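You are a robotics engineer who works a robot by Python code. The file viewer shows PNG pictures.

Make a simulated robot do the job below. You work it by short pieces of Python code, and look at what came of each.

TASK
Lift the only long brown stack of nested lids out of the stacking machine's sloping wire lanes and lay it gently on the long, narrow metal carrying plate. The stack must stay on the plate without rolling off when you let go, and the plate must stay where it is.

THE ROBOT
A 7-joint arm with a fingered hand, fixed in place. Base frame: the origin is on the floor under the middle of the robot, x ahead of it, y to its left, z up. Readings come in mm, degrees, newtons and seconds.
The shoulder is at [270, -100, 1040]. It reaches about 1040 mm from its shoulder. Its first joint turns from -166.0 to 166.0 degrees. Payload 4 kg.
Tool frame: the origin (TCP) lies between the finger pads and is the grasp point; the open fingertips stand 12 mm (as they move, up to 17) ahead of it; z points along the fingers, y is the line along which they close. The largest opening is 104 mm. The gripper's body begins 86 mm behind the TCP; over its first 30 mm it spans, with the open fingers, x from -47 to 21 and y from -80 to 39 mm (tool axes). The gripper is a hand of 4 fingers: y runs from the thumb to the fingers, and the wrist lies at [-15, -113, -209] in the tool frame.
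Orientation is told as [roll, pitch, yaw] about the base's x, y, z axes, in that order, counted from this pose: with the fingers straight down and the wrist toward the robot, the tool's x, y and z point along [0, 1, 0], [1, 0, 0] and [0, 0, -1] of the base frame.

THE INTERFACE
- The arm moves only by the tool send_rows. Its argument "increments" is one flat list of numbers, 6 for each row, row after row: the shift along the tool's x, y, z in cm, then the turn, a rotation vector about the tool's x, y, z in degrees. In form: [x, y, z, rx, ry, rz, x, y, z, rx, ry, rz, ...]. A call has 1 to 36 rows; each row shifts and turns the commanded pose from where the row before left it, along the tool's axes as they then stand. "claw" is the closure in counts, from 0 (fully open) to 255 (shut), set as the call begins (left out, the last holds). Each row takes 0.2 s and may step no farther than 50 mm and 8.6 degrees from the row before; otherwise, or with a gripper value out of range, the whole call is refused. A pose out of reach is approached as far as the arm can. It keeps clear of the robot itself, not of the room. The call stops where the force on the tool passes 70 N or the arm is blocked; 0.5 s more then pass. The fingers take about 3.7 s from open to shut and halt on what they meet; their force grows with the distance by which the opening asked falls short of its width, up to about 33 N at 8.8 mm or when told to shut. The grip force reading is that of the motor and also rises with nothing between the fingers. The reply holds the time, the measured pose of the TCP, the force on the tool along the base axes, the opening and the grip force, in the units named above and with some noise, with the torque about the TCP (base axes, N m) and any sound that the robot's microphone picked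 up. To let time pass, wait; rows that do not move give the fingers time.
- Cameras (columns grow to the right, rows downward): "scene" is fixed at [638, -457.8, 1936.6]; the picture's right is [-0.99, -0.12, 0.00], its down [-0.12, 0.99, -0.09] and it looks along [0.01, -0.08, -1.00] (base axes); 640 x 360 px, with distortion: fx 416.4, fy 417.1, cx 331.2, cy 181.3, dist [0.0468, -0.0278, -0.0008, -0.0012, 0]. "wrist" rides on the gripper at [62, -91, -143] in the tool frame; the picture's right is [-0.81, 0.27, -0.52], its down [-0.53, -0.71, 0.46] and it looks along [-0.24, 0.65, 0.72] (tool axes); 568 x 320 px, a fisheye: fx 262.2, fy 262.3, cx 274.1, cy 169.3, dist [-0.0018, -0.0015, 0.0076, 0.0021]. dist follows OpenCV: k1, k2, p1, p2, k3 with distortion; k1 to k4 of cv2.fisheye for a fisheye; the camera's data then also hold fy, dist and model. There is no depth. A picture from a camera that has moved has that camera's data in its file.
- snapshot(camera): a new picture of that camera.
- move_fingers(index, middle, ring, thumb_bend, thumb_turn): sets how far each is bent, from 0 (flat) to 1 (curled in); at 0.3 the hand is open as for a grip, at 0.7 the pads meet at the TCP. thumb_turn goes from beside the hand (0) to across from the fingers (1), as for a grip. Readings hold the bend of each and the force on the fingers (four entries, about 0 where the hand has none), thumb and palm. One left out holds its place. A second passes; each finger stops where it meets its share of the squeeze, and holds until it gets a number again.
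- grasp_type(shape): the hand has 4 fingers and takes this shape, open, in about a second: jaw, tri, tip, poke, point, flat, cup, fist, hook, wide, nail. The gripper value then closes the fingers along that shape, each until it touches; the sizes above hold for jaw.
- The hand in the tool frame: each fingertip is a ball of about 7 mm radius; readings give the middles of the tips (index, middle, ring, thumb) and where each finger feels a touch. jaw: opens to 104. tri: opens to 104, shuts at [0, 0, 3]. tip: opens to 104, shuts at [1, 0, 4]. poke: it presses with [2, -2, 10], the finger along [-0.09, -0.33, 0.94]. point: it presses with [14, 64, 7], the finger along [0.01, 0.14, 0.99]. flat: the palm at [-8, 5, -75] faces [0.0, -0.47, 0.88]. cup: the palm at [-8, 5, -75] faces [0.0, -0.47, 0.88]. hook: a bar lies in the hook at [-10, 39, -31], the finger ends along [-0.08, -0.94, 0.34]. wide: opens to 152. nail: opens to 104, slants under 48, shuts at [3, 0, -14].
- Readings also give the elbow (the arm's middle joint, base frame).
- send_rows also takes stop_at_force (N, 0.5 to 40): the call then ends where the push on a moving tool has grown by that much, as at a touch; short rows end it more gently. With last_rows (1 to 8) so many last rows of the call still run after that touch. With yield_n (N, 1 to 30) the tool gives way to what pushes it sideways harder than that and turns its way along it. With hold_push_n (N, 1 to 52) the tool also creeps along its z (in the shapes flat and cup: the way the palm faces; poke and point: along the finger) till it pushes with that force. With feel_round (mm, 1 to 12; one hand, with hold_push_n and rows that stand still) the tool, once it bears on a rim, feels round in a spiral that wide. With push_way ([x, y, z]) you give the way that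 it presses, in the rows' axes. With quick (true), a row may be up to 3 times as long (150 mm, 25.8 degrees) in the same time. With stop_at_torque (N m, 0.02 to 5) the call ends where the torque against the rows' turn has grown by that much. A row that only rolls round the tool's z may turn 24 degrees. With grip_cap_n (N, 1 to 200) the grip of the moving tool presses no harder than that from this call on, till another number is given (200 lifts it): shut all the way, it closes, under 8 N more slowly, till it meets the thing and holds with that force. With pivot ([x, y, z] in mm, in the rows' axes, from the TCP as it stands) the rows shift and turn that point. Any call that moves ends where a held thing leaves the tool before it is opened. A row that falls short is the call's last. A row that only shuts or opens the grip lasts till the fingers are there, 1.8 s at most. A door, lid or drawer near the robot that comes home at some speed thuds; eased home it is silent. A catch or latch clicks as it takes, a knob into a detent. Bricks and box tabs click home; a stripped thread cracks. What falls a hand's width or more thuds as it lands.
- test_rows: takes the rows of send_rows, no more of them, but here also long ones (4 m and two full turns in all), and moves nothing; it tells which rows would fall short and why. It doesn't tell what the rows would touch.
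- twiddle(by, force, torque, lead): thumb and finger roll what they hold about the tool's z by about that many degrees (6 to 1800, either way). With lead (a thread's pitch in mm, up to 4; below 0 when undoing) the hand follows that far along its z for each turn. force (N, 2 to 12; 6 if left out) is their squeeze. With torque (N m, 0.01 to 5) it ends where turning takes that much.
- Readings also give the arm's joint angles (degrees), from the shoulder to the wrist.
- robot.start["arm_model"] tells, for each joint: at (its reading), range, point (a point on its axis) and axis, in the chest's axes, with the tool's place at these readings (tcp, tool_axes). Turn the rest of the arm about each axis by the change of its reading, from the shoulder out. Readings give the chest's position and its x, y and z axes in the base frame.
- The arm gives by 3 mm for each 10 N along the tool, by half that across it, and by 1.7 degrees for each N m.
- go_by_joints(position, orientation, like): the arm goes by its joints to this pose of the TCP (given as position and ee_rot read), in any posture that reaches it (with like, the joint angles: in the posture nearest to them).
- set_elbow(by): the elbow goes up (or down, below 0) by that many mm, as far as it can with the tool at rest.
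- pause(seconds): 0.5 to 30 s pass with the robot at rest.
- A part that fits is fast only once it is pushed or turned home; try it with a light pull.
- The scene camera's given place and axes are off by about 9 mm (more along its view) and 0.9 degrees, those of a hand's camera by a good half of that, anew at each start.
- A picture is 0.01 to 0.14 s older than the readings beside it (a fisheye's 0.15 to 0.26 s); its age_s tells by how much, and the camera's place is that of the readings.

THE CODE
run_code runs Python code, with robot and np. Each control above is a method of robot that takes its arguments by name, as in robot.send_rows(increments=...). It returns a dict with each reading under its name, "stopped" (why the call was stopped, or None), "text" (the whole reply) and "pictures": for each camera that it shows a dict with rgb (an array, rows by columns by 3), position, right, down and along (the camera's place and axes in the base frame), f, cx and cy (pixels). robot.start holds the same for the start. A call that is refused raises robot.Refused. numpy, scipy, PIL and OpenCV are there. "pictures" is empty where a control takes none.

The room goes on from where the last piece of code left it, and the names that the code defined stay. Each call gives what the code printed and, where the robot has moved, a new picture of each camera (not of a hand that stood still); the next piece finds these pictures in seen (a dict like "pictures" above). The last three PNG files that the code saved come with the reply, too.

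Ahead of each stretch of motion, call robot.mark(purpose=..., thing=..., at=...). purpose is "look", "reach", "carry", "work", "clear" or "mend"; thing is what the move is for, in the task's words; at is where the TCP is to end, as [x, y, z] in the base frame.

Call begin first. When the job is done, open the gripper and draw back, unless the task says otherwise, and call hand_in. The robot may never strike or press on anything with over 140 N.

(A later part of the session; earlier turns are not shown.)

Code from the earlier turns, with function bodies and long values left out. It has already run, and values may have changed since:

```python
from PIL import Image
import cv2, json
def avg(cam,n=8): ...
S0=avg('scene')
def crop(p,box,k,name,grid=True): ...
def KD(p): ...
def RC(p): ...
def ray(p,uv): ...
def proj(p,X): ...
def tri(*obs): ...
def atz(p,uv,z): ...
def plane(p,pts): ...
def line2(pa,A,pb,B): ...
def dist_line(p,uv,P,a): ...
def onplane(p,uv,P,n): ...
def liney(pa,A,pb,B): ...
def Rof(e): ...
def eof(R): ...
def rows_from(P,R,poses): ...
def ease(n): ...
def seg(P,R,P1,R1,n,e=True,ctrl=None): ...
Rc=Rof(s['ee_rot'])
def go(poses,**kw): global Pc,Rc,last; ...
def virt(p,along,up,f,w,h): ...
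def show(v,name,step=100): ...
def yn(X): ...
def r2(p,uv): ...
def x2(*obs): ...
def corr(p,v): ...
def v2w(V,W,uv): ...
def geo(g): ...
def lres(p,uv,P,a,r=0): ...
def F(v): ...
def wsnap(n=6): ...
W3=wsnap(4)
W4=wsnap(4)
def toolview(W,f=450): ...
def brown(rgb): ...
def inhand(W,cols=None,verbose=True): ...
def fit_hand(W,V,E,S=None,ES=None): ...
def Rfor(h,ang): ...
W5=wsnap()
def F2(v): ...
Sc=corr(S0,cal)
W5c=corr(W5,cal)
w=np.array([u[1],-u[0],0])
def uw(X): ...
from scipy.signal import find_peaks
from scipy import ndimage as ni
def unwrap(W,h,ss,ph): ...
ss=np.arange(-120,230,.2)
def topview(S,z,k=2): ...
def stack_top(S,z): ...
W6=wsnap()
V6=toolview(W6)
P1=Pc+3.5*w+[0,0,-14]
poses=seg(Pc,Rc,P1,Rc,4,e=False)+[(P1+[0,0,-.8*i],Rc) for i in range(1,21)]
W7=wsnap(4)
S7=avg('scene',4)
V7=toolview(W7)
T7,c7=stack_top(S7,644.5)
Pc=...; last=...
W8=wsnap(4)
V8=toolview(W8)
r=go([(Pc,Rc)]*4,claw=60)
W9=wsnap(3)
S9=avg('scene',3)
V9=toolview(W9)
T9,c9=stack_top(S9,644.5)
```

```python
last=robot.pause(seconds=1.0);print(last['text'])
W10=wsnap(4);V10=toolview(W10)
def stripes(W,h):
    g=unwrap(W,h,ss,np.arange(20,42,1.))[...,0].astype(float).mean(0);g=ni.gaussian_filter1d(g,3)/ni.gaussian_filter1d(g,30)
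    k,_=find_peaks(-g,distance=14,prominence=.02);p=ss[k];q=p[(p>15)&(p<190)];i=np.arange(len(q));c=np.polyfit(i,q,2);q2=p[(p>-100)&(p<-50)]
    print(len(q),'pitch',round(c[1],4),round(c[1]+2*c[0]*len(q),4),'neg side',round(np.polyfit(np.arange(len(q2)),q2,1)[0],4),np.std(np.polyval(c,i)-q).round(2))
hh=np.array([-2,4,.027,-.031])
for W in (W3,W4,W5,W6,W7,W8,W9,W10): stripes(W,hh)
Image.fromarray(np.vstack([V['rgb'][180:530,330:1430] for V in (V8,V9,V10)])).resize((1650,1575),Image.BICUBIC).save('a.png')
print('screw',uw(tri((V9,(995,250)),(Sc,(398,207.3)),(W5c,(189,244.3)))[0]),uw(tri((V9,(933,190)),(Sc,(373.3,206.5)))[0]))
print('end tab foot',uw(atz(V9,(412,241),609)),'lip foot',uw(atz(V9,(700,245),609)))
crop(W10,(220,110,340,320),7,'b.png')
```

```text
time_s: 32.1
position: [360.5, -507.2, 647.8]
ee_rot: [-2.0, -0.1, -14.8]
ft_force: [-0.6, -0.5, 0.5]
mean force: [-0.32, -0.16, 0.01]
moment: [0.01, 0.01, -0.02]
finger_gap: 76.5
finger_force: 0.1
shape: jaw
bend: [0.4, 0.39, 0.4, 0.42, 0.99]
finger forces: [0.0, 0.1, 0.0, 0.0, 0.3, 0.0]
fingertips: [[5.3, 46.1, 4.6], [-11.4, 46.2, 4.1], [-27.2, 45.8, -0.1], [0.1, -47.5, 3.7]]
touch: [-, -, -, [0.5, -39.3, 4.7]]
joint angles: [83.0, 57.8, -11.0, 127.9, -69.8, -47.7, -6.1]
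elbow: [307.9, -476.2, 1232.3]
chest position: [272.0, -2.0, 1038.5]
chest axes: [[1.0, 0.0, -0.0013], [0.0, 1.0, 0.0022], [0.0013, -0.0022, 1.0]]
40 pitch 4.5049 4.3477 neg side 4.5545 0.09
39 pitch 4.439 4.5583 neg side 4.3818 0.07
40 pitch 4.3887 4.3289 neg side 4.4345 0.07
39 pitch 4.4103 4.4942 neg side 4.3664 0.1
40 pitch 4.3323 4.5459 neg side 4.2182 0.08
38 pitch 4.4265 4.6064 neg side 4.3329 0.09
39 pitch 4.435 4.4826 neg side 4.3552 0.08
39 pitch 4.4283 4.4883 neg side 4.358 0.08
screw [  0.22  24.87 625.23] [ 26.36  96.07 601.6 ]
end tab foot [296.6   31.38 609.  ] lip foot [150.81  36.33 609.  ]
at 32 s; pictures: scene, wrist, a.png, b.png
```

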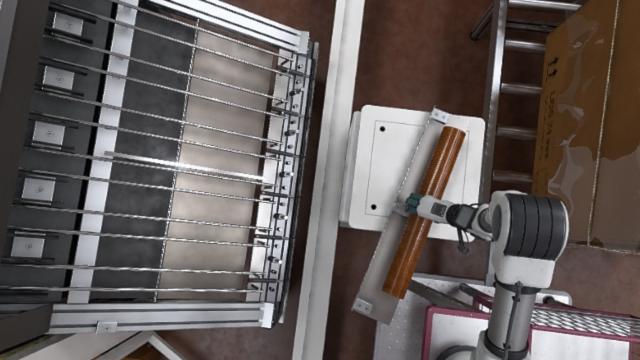

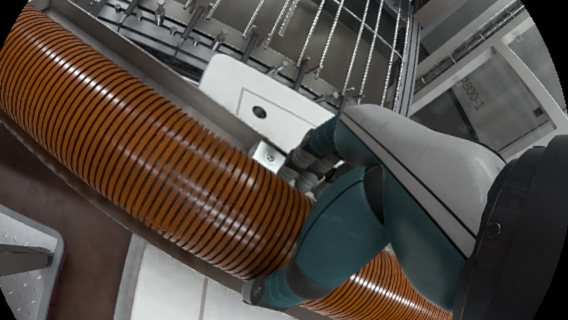

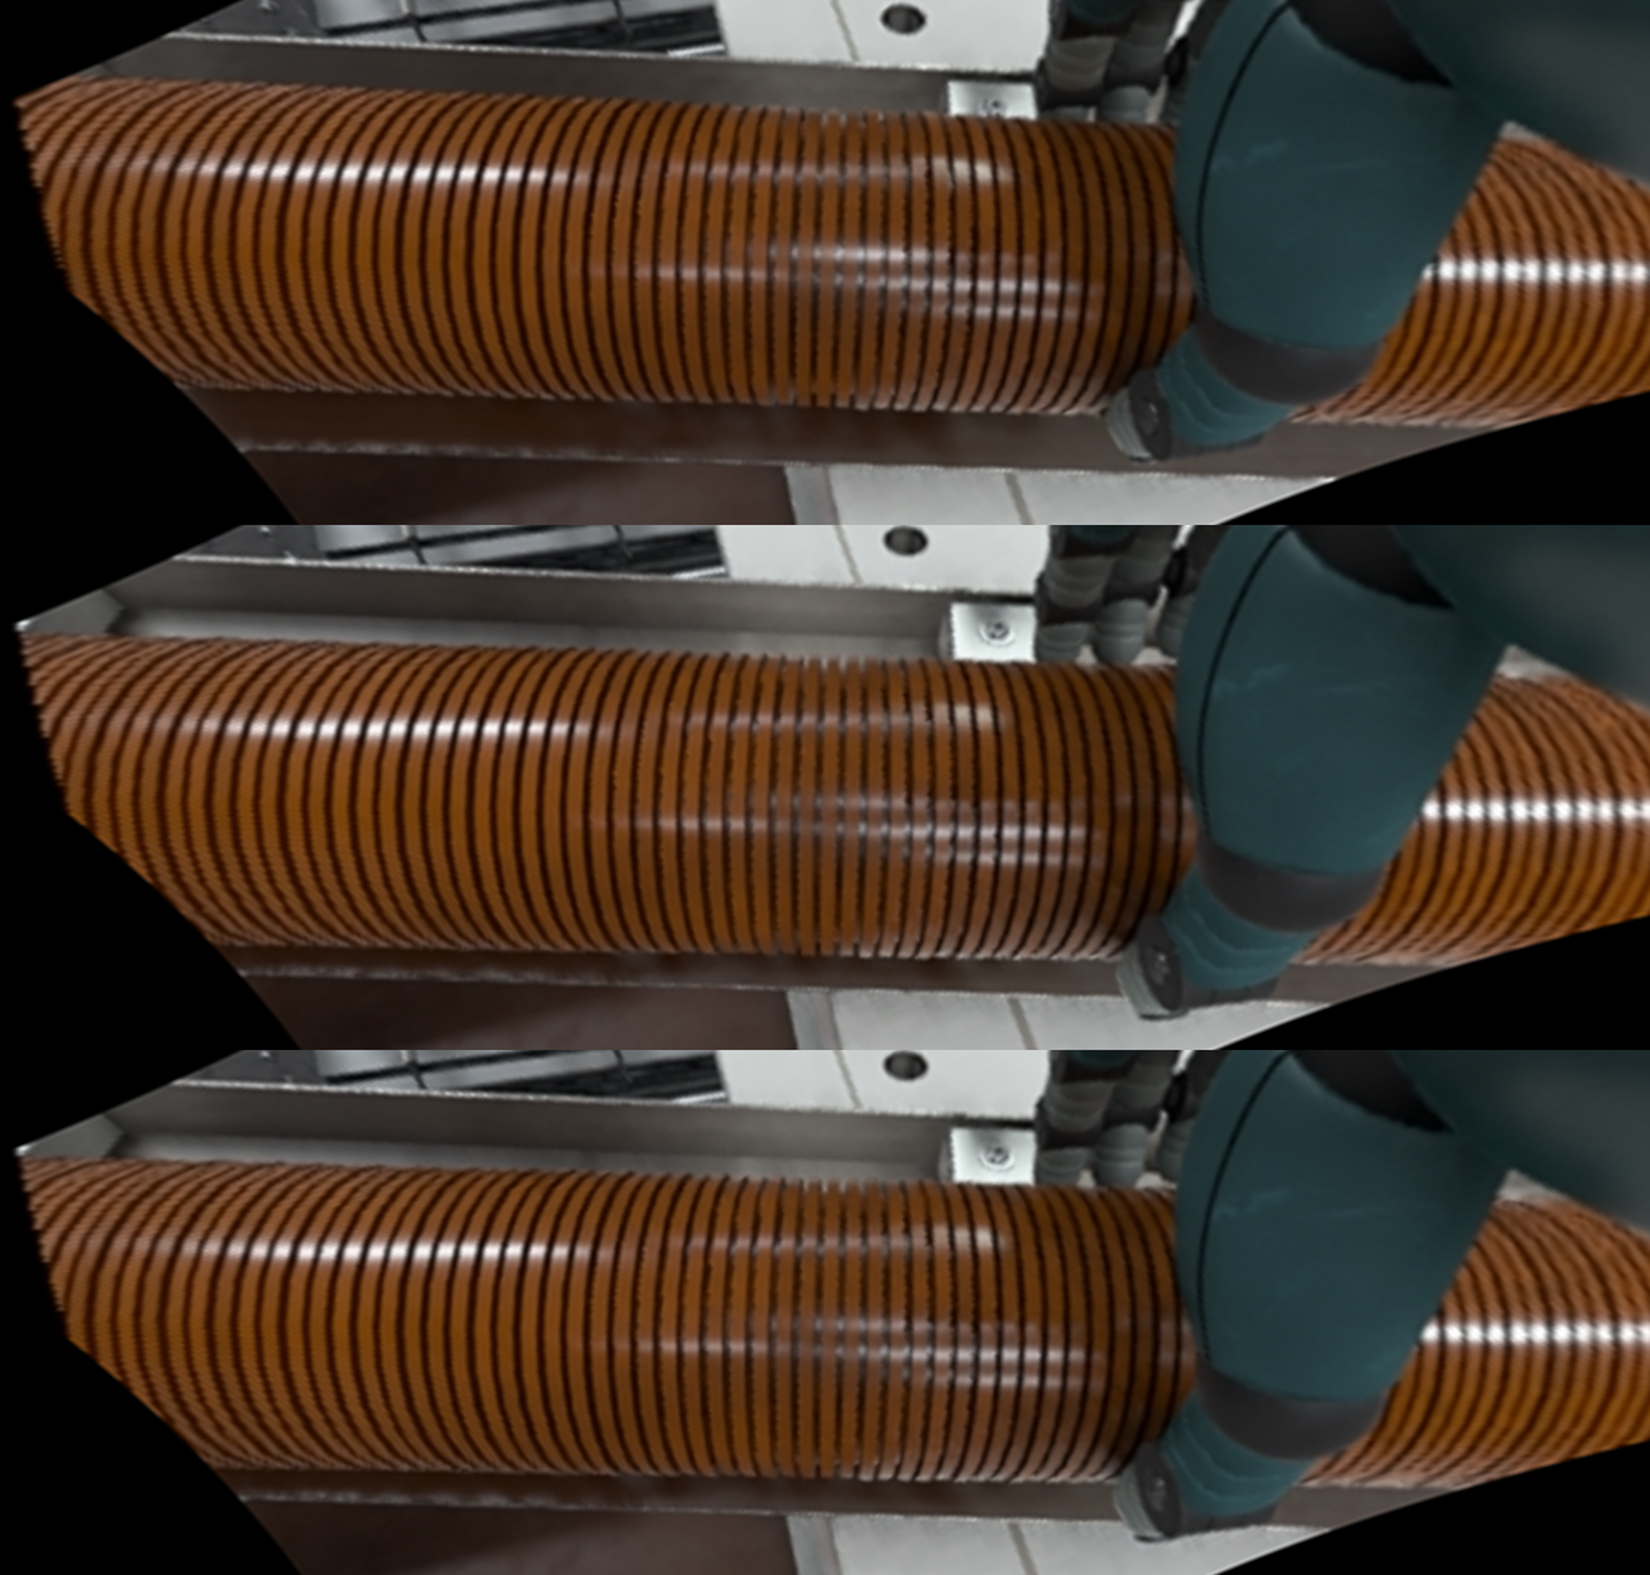

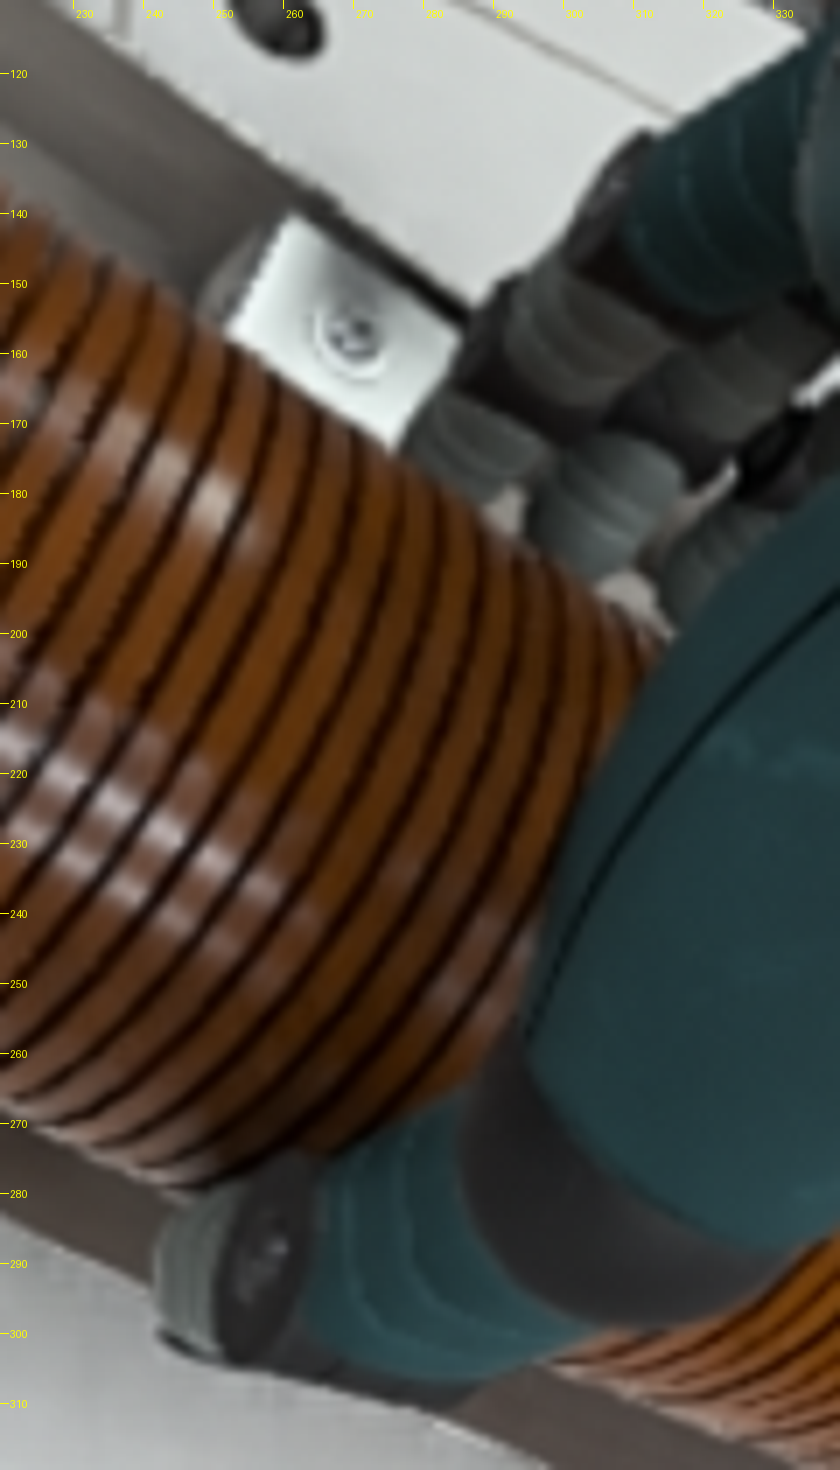

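```python
r=go([(Pc,Rc)]*6,claw=38)
W11=wsnap(3);S11=avg('scene',3);V11=toolview(W11)
Image.fromarray(np.vstack([V['rgb'][180:530,330:1430] for V in (V10,V11)])).resize((1650,1050),Image.BICUBIC).save('a.png')
T11,c11=stack_top(S11,644.5);Image.fromarray(T11).save('b.png')
```

```text
time_s: 33.6
position: [360.6, -507.2, 647.9]
ee_rot: [-2.0, -0.1, -14.8]
ft_force: [-0.1, 0.2, -0.1]
mean force: [0.1, -0.06, -0.35]
moment: [-0.03, 0.02, 0.02]
finger_gap: 90.1
finger_force: 0.1
shape: jaw
bend: [0.36, 0.36, 0.36, 0.35, 0.98]
finger forces: [0.0, 0.0, 0.1, 0.1, 0.1, 0.1]
fingertips: [[6.0, 50.8, 4.2], [-10.8, 50.3, 3.0], [-28.3, 50.9, -0.2], [0.5, -52.4, 3.5]]
joint angles: [83.0, 57.8, -11.0, 127.9, -69.8, -47.7, -6.1]
elbow: [307.9, -476.2, 1232.3]
joints allow a turn about the tool's z of: [360.0, -270.0]
chest position: [272.0, -2.0, 1038.5]
chest axes: [[1.0, 0.0, -0.0013], [0.0, 1.0, 0.0022], [0.0013, -0.0022, 1.0]]
cmd [ 359.6 -508.3  649.7] [ -2.   -0.1 -14.8]
[[-250.    -13.4   -84.1   -48.75   70.7 ]
 [-200.    -14.42  -84.68  -49.55   70.26]
 [-150.    -15.74  -85.17  -50.46   69.43]
 [-100.    -16.49  -86.08  -51.29   69.59]
 [  40.    -20.83  -86.72  -53.78   65.88]
 [ 100.    -22.34  -86.41  -54.38   64.07]
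 [ 150.    -20.41  -86.99  -53.7    66.58]
 [ 200.    -19.92  -88.4   -54.16   68.47]
 [ 240.    -20.26  -91.17  -55.72   70.9 ]] 
w0 -52.375503514297286 deg -0.7480624833466404
at 34 s; pictures: scene, wrist, a.png, b.png
```

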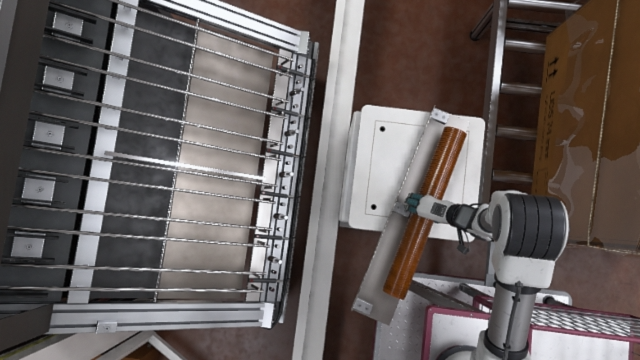

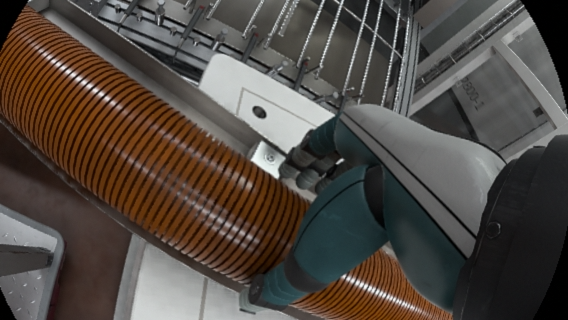

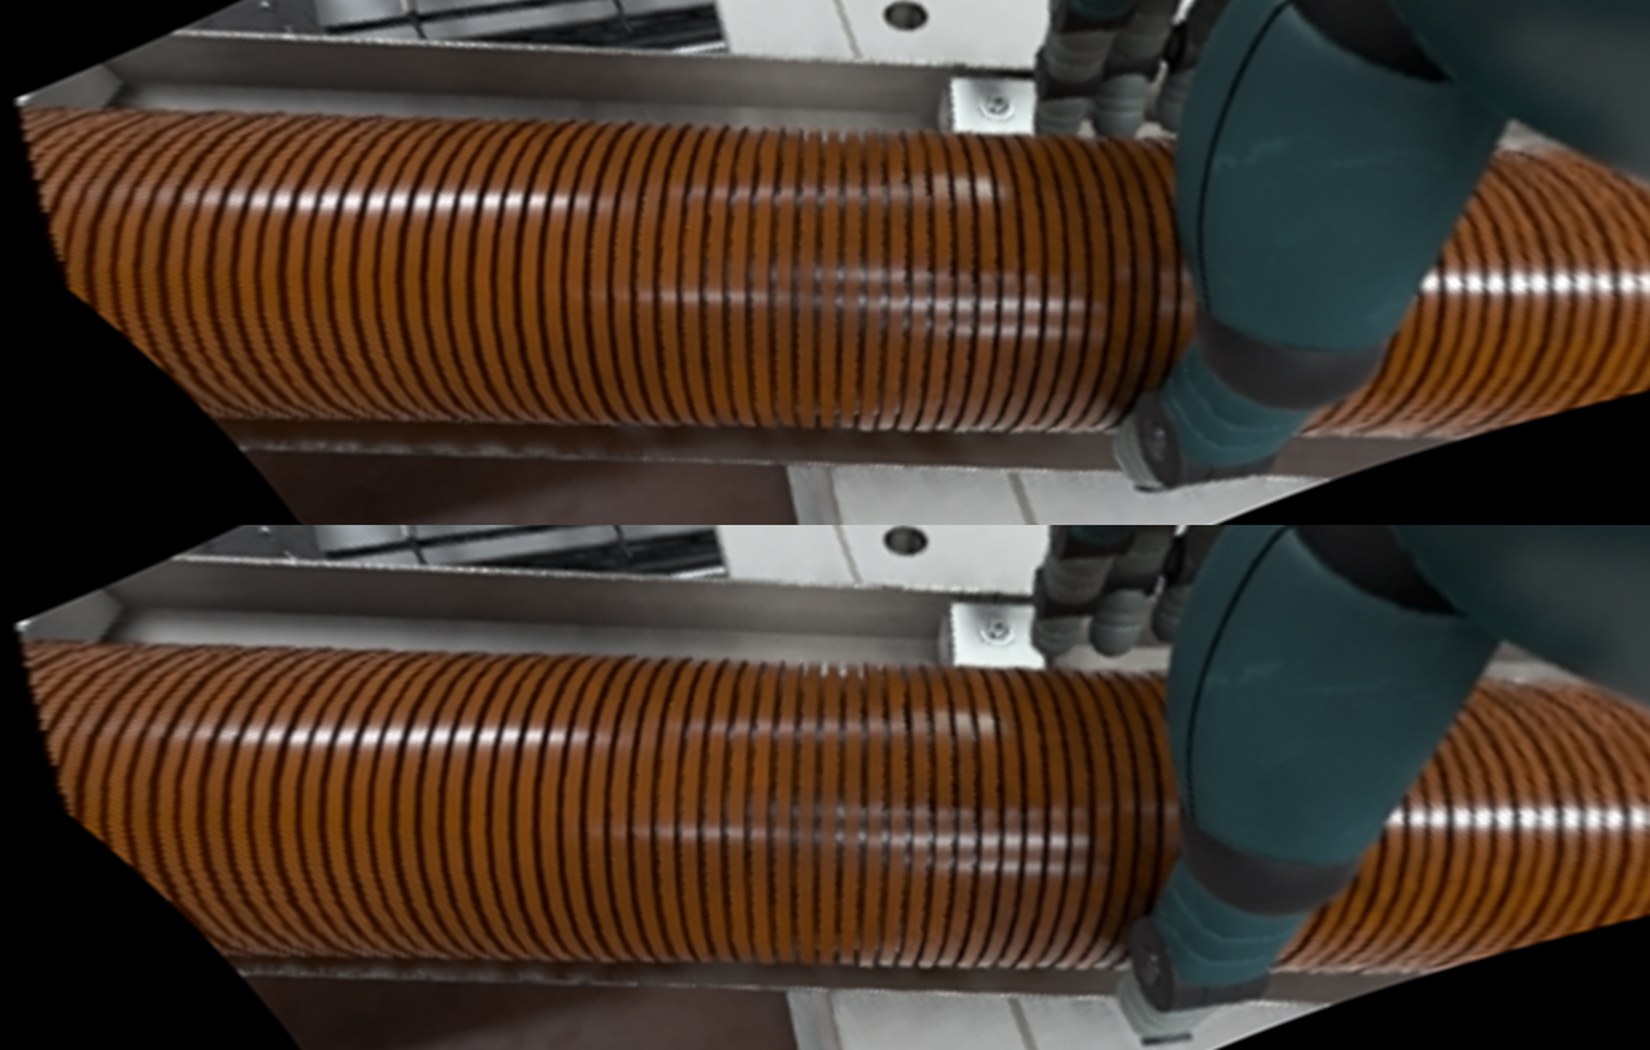

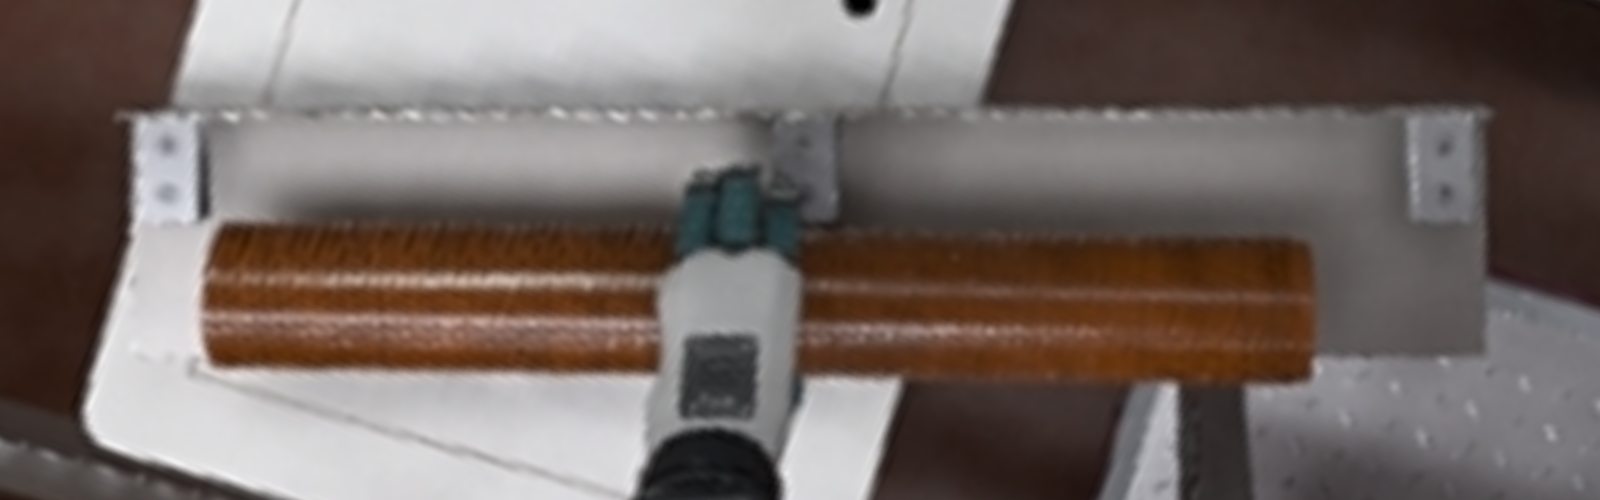

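```python
def edge_pos(rgb):
    W=dict(W11,rgb=rgb);V=toolview(W);b=brown(V['rgb'][:,560:800].mean(1,keepdims=True))[:,0]
    seg_=b[245:290];mid=(seg_[:5].mean()+seg_[-5:].mean())/2;n=np.argmax(seg_>mid);return round(245+n-1+(mid-seg_[n-1])/(seg_[n]-seg_[n-1]),2)
print([edge_pos(W['rgb']) for W in (W9,W10,W11,seen['wrist'])])
for i in range(3):
    last=robot.pause(seconds=.7);p=robot.snapshot(camera='wrist')['pictures']['wrist']
    print(last['time_s'],edge_pos(p['rgb']),last['finger forces'],last.get('touch'),last['mean force'])
```

```text
[np.float64(263.5), np.float64(261.94), np.float64(268.25), np.float64(268.29)]
34.3 268.22 [0.0, 0.0, 0.0, 0.0, 0.1, 0.0] None [-0.02, 0.16, 0.29]
35.0 268.23 [0.0, 0.0, 0.0, 0.0, 0.0, 0.0] None [0.15, -0.1, -0.14]
35.7 268.23 [0.0, 0.1, 0.1, 0.1, 0.0, 0.1] None [-0.07, 0.04, 0.16]
at 36 s; pictures: scene, wrist
```

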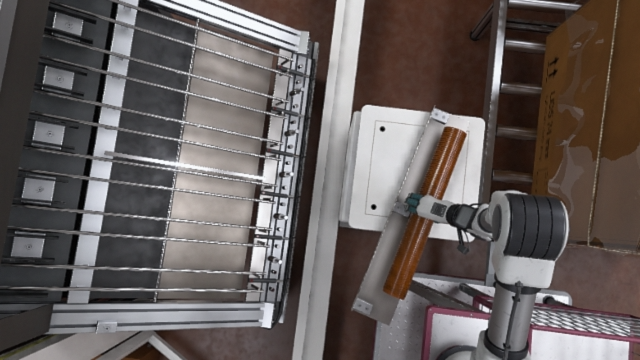

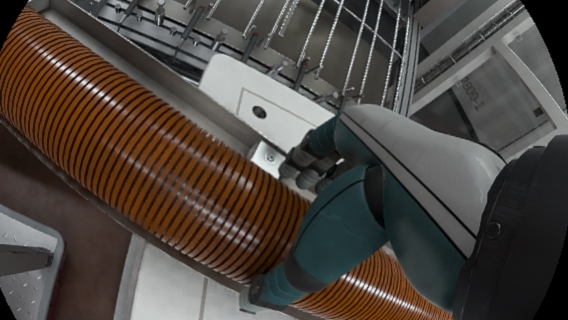

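```python
Pup=Pc-3*w+[0,0,180]
robot.mark(purpose='clear',thing='long brown stack of nested lids',at=[float(v) for v in Pup])
r=go([(Pc,Rc)]*2,claw=0)
e=edge_pos(robot.snapshot(camera='wrist')['pictures']['wrist']['rgb']);print(e)
if abs(e-268.25)<.6:
    go(seg(Pc,Rc,Pup,Rc,10))
S12=avg('scene',4);T12,c12=stack_top(S12,644.5);Image.fromarray(np.vstack([T12,topview(S0,644.5)])).save('b.png')
```

```text
time_s: 36.9
position: [360.5, -507.2, 647.9]
ee_rot: [-2.0, -0.1, -14.8]
ft_force: [-0.5, 0.5, -1.2]
mean force: [0.05, 0.17, -0.13]
moment: [0.01, 0.01, -0.02]
finger_gap: 97.0
finger_force: 0.0
shape: jaw
bend: [0.31, 0.3, 0.3, 0.33, 0.97]
finger forces: [0.0, 0.0, 0.0, 0.0, 0.0, 0.0]
fingertips: [[6.6, 58.4, 2.7], [-11.0, 58.6, 4.0], [-28.1, 60.0, -0.2], [1.1, -58.8, 2.8]]
joint angles: [83.0, 57.8, -11.0, 127.9, -69.8, -47.7, -6.1]
elbow: [307.9, -476.2, 1232.3]
joints allow a turn about the tool's z of: [360.0, -270.0]
chest position: [272.0, -2.0, 1038.5]
chest axes: [[1.0, 0.0, -0.0013], [0.0, 1.0, 0.0022], [0.0013, -0.0022, 1.0]]
cmd [ 359.6 -508.3  649.7] [ -2.   -0.1 -14.8]
268.26
time_s: 40.2
position: [359.3, -509.0, 827.9]
ee_rot: [-2.0, -0.1, -14.8]
ft_force: [-0.4, -0.6, 0.2]
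moment: [0.0, 0.0, 0.02]
finger_gap: 96.9
finger_force: 0.1
shape: jaw
bend: [0.31, 0.3, 0.3, 0.33, 0.97]
finger forces: [0.0, 0.0, 0.1, 0.1, 0.0, 0.0]
fingertips: [[6.6, 58.4, 2.7], [-11.0, 58.6, 4.0], [-28.1, 60.0, -0.2], [1.1, -58.8, 2.8]]
joint angles: [80.6, 30.3, -14.9, 134.4, -94.8, -43.5, 22.4]
elbow: [297.7, -345.7, 1387.1]
joints allow a turn about the tool's z of: [40.0, -260.0]
chest position: [272.0, -1.7, 1038.5]
chest axes: [[1.0, 0.0, -0.0013], [0.0, 1.0, 0.0019], [0.0013, -0.0019, 1.0]]
cmd [ 356.71 -507.48  829.7 ] [ -2.   -0.1 -14.8]
[[-250.    -13.43  -84.09  -48.76   70.66]
 [-200.    -14.37  -84.67  -49.52   70.3 ]
 [-150.    -15.72  -85.16  -50.44   69.43]
 [-100.    -16.15  -57.68  -36.92   41.53]
 [  40.    -20.14  -87.71  -53.93   67.56]
 [ 100.    -21.47  -86.04  -53.76   64.57]
 [ 150.    -20.39  -87.19  -53.79   66.8 ]
 [ 200.    -19.94  -88.32  -54.13   68.38]
 [ 240.    -20.    -91.35  -55.67   71.34]] 
w0 -50.706098155028855 deg -1.0558001481109416
at 42 s; pictures: scene, wrist, b.png
```

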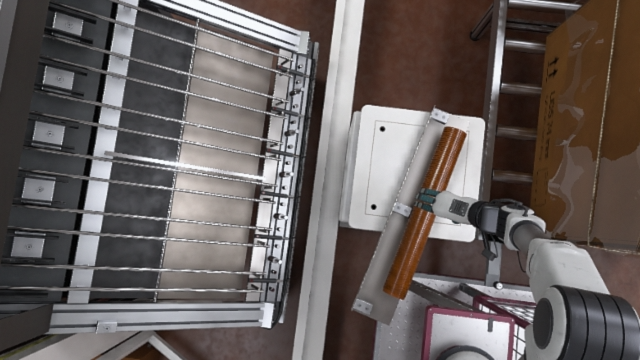

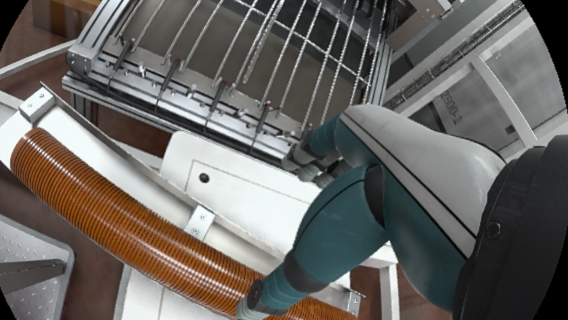

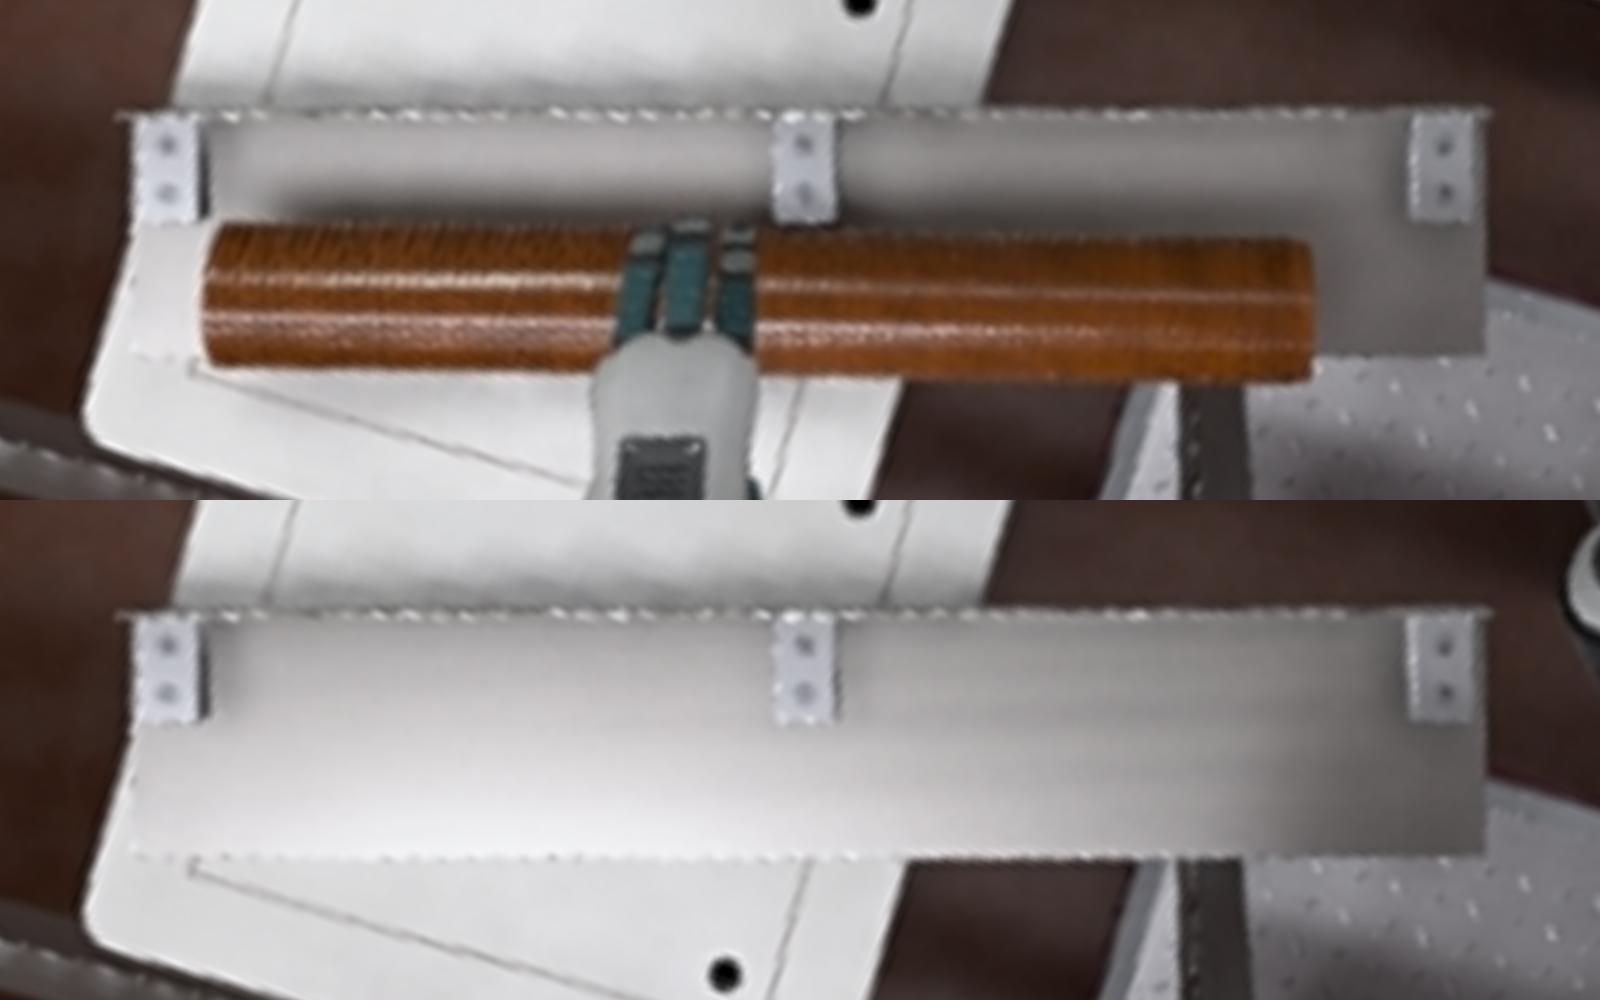

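```python
Wa=wsnap(3);last=robot.pause(seconds=3);print(last['text'][:120]);Wb=wsnap(3);S13=avg('scene',4)
g=lambda p,b:cv2.cvtColor(p['rgb'],cv2.COLOR_RGB2GRAY)[b[1]:b[3],b[0]:b[2]].astype(np.float32)
print('stack shift px',cv2.phaseCorrelate(g(Wa,(40,150,190,280)),g(Wb,(40,150,190,280))))
print('plate ends',cv2.phaseCorrelate(g(S0,(345,292,377,318)),g(S13,(345,292,377,318))),cv2.phaseCorrelate(g(S0,(424,98,452,122)),g(S13,(424,98,452,122))))
T13,c13=stack_top(S13,644.5);crop(Wb,(0,60,400,320),4,'a.png',False)
```

```text
time_s: 48.1
position: [359.1, -509.0, 827.7]
ee_rot: [-2.0, -0.1, -14.8]
ft_force: [0.2, 0.4, -0.4]
mean force: [0.19, 
stack shift px ((0.004571825298882004, 0.4840983956783447), 0.9899103981771586)
plate ends ((-0.1041624425205363, 0.5361107699865091), 0.9531719127187023) ((-0.04280919475765543, -0.013501567497728573), 0.9937330769168006)
[[-250.    -13.4   -84.08  -48.74   70.68]
 [-200.    -14.39  -84.68  -49.53   70.29]
 [-150.    -15.65  -85.18  -50.41   69.52]
 [-100.    -16.19  -57.69  -36.94   41.5 ]
 [  40.    -20.09  -87.72  -53.91   67.63]
 [ 100.    -21.84  -86.06  -53.95   64.23]
 [ 150.    -20.4   -87.1   -53.75   66.7 ]
 [ 200.    -19.87  -88.22  -54.05   68.34]
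 [ 240.    -20.21  -91.36  -55.78   71.15]] 
w0 -50.72314868105466 deg -1.0615521675238642
at 51 s; pictures: scene, wrist, a.png
```

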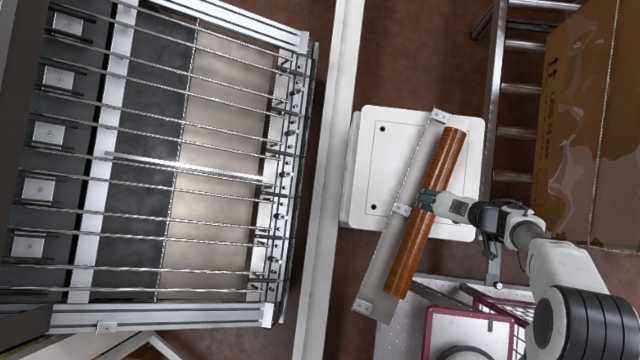

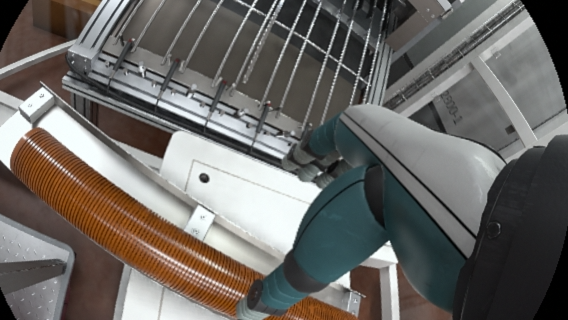

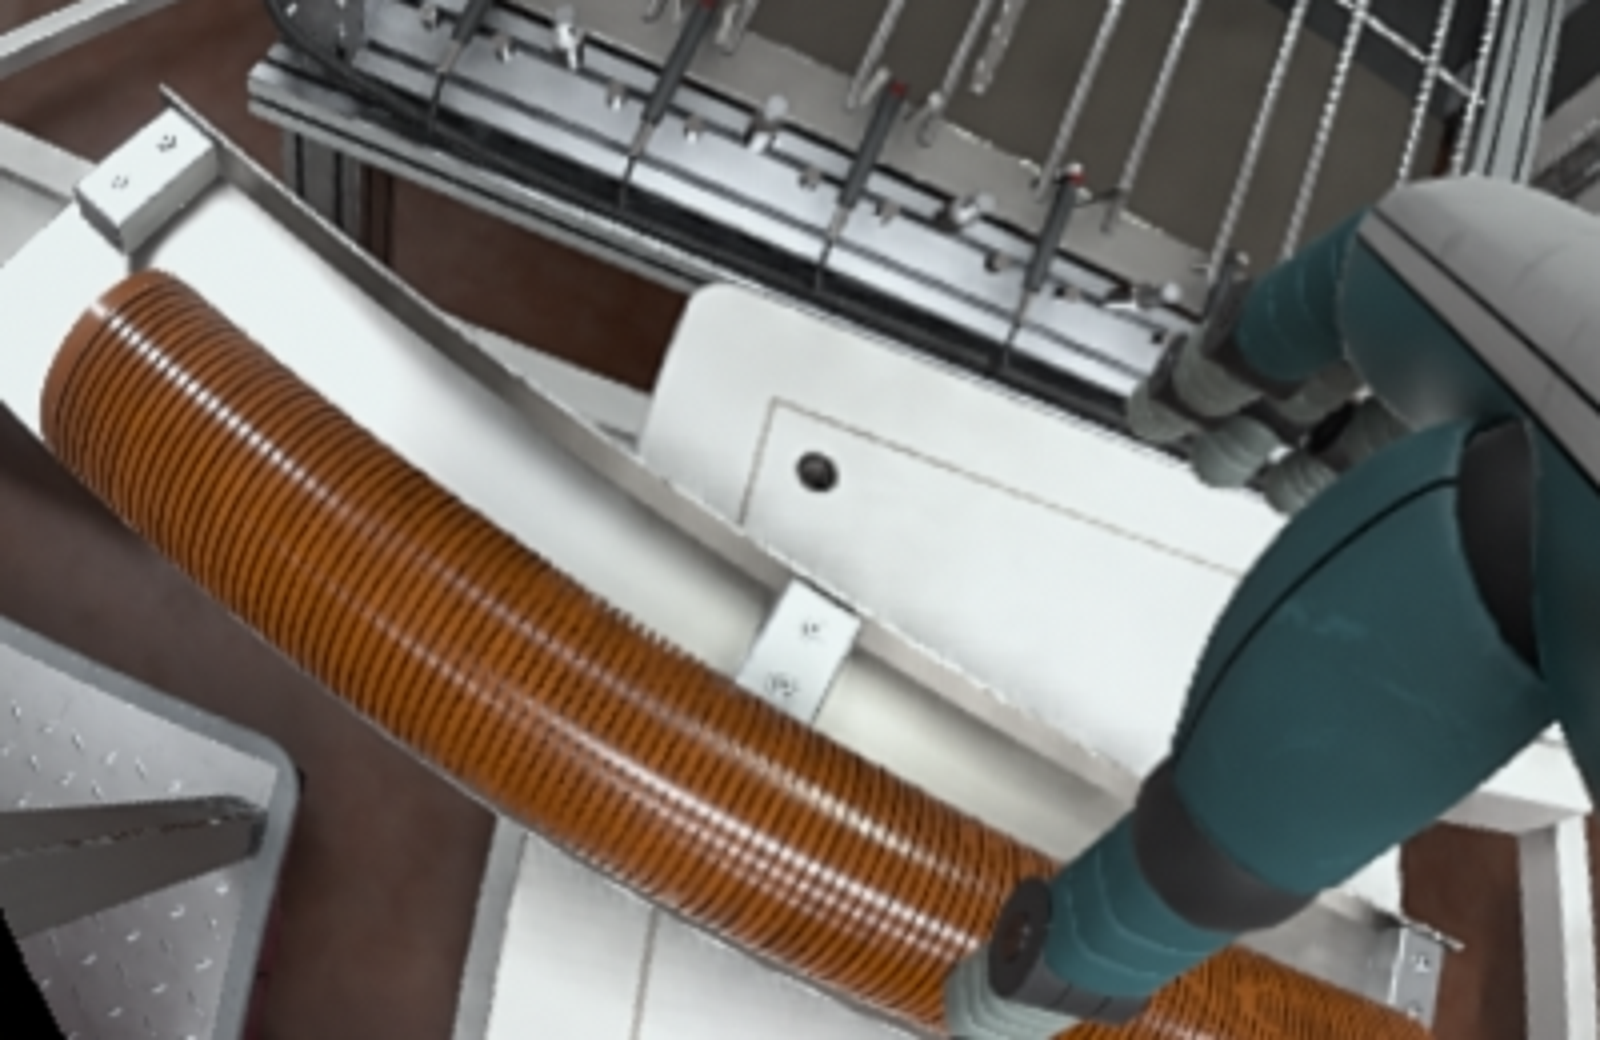

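Request:
hand_in()

```text
Handed in.
```

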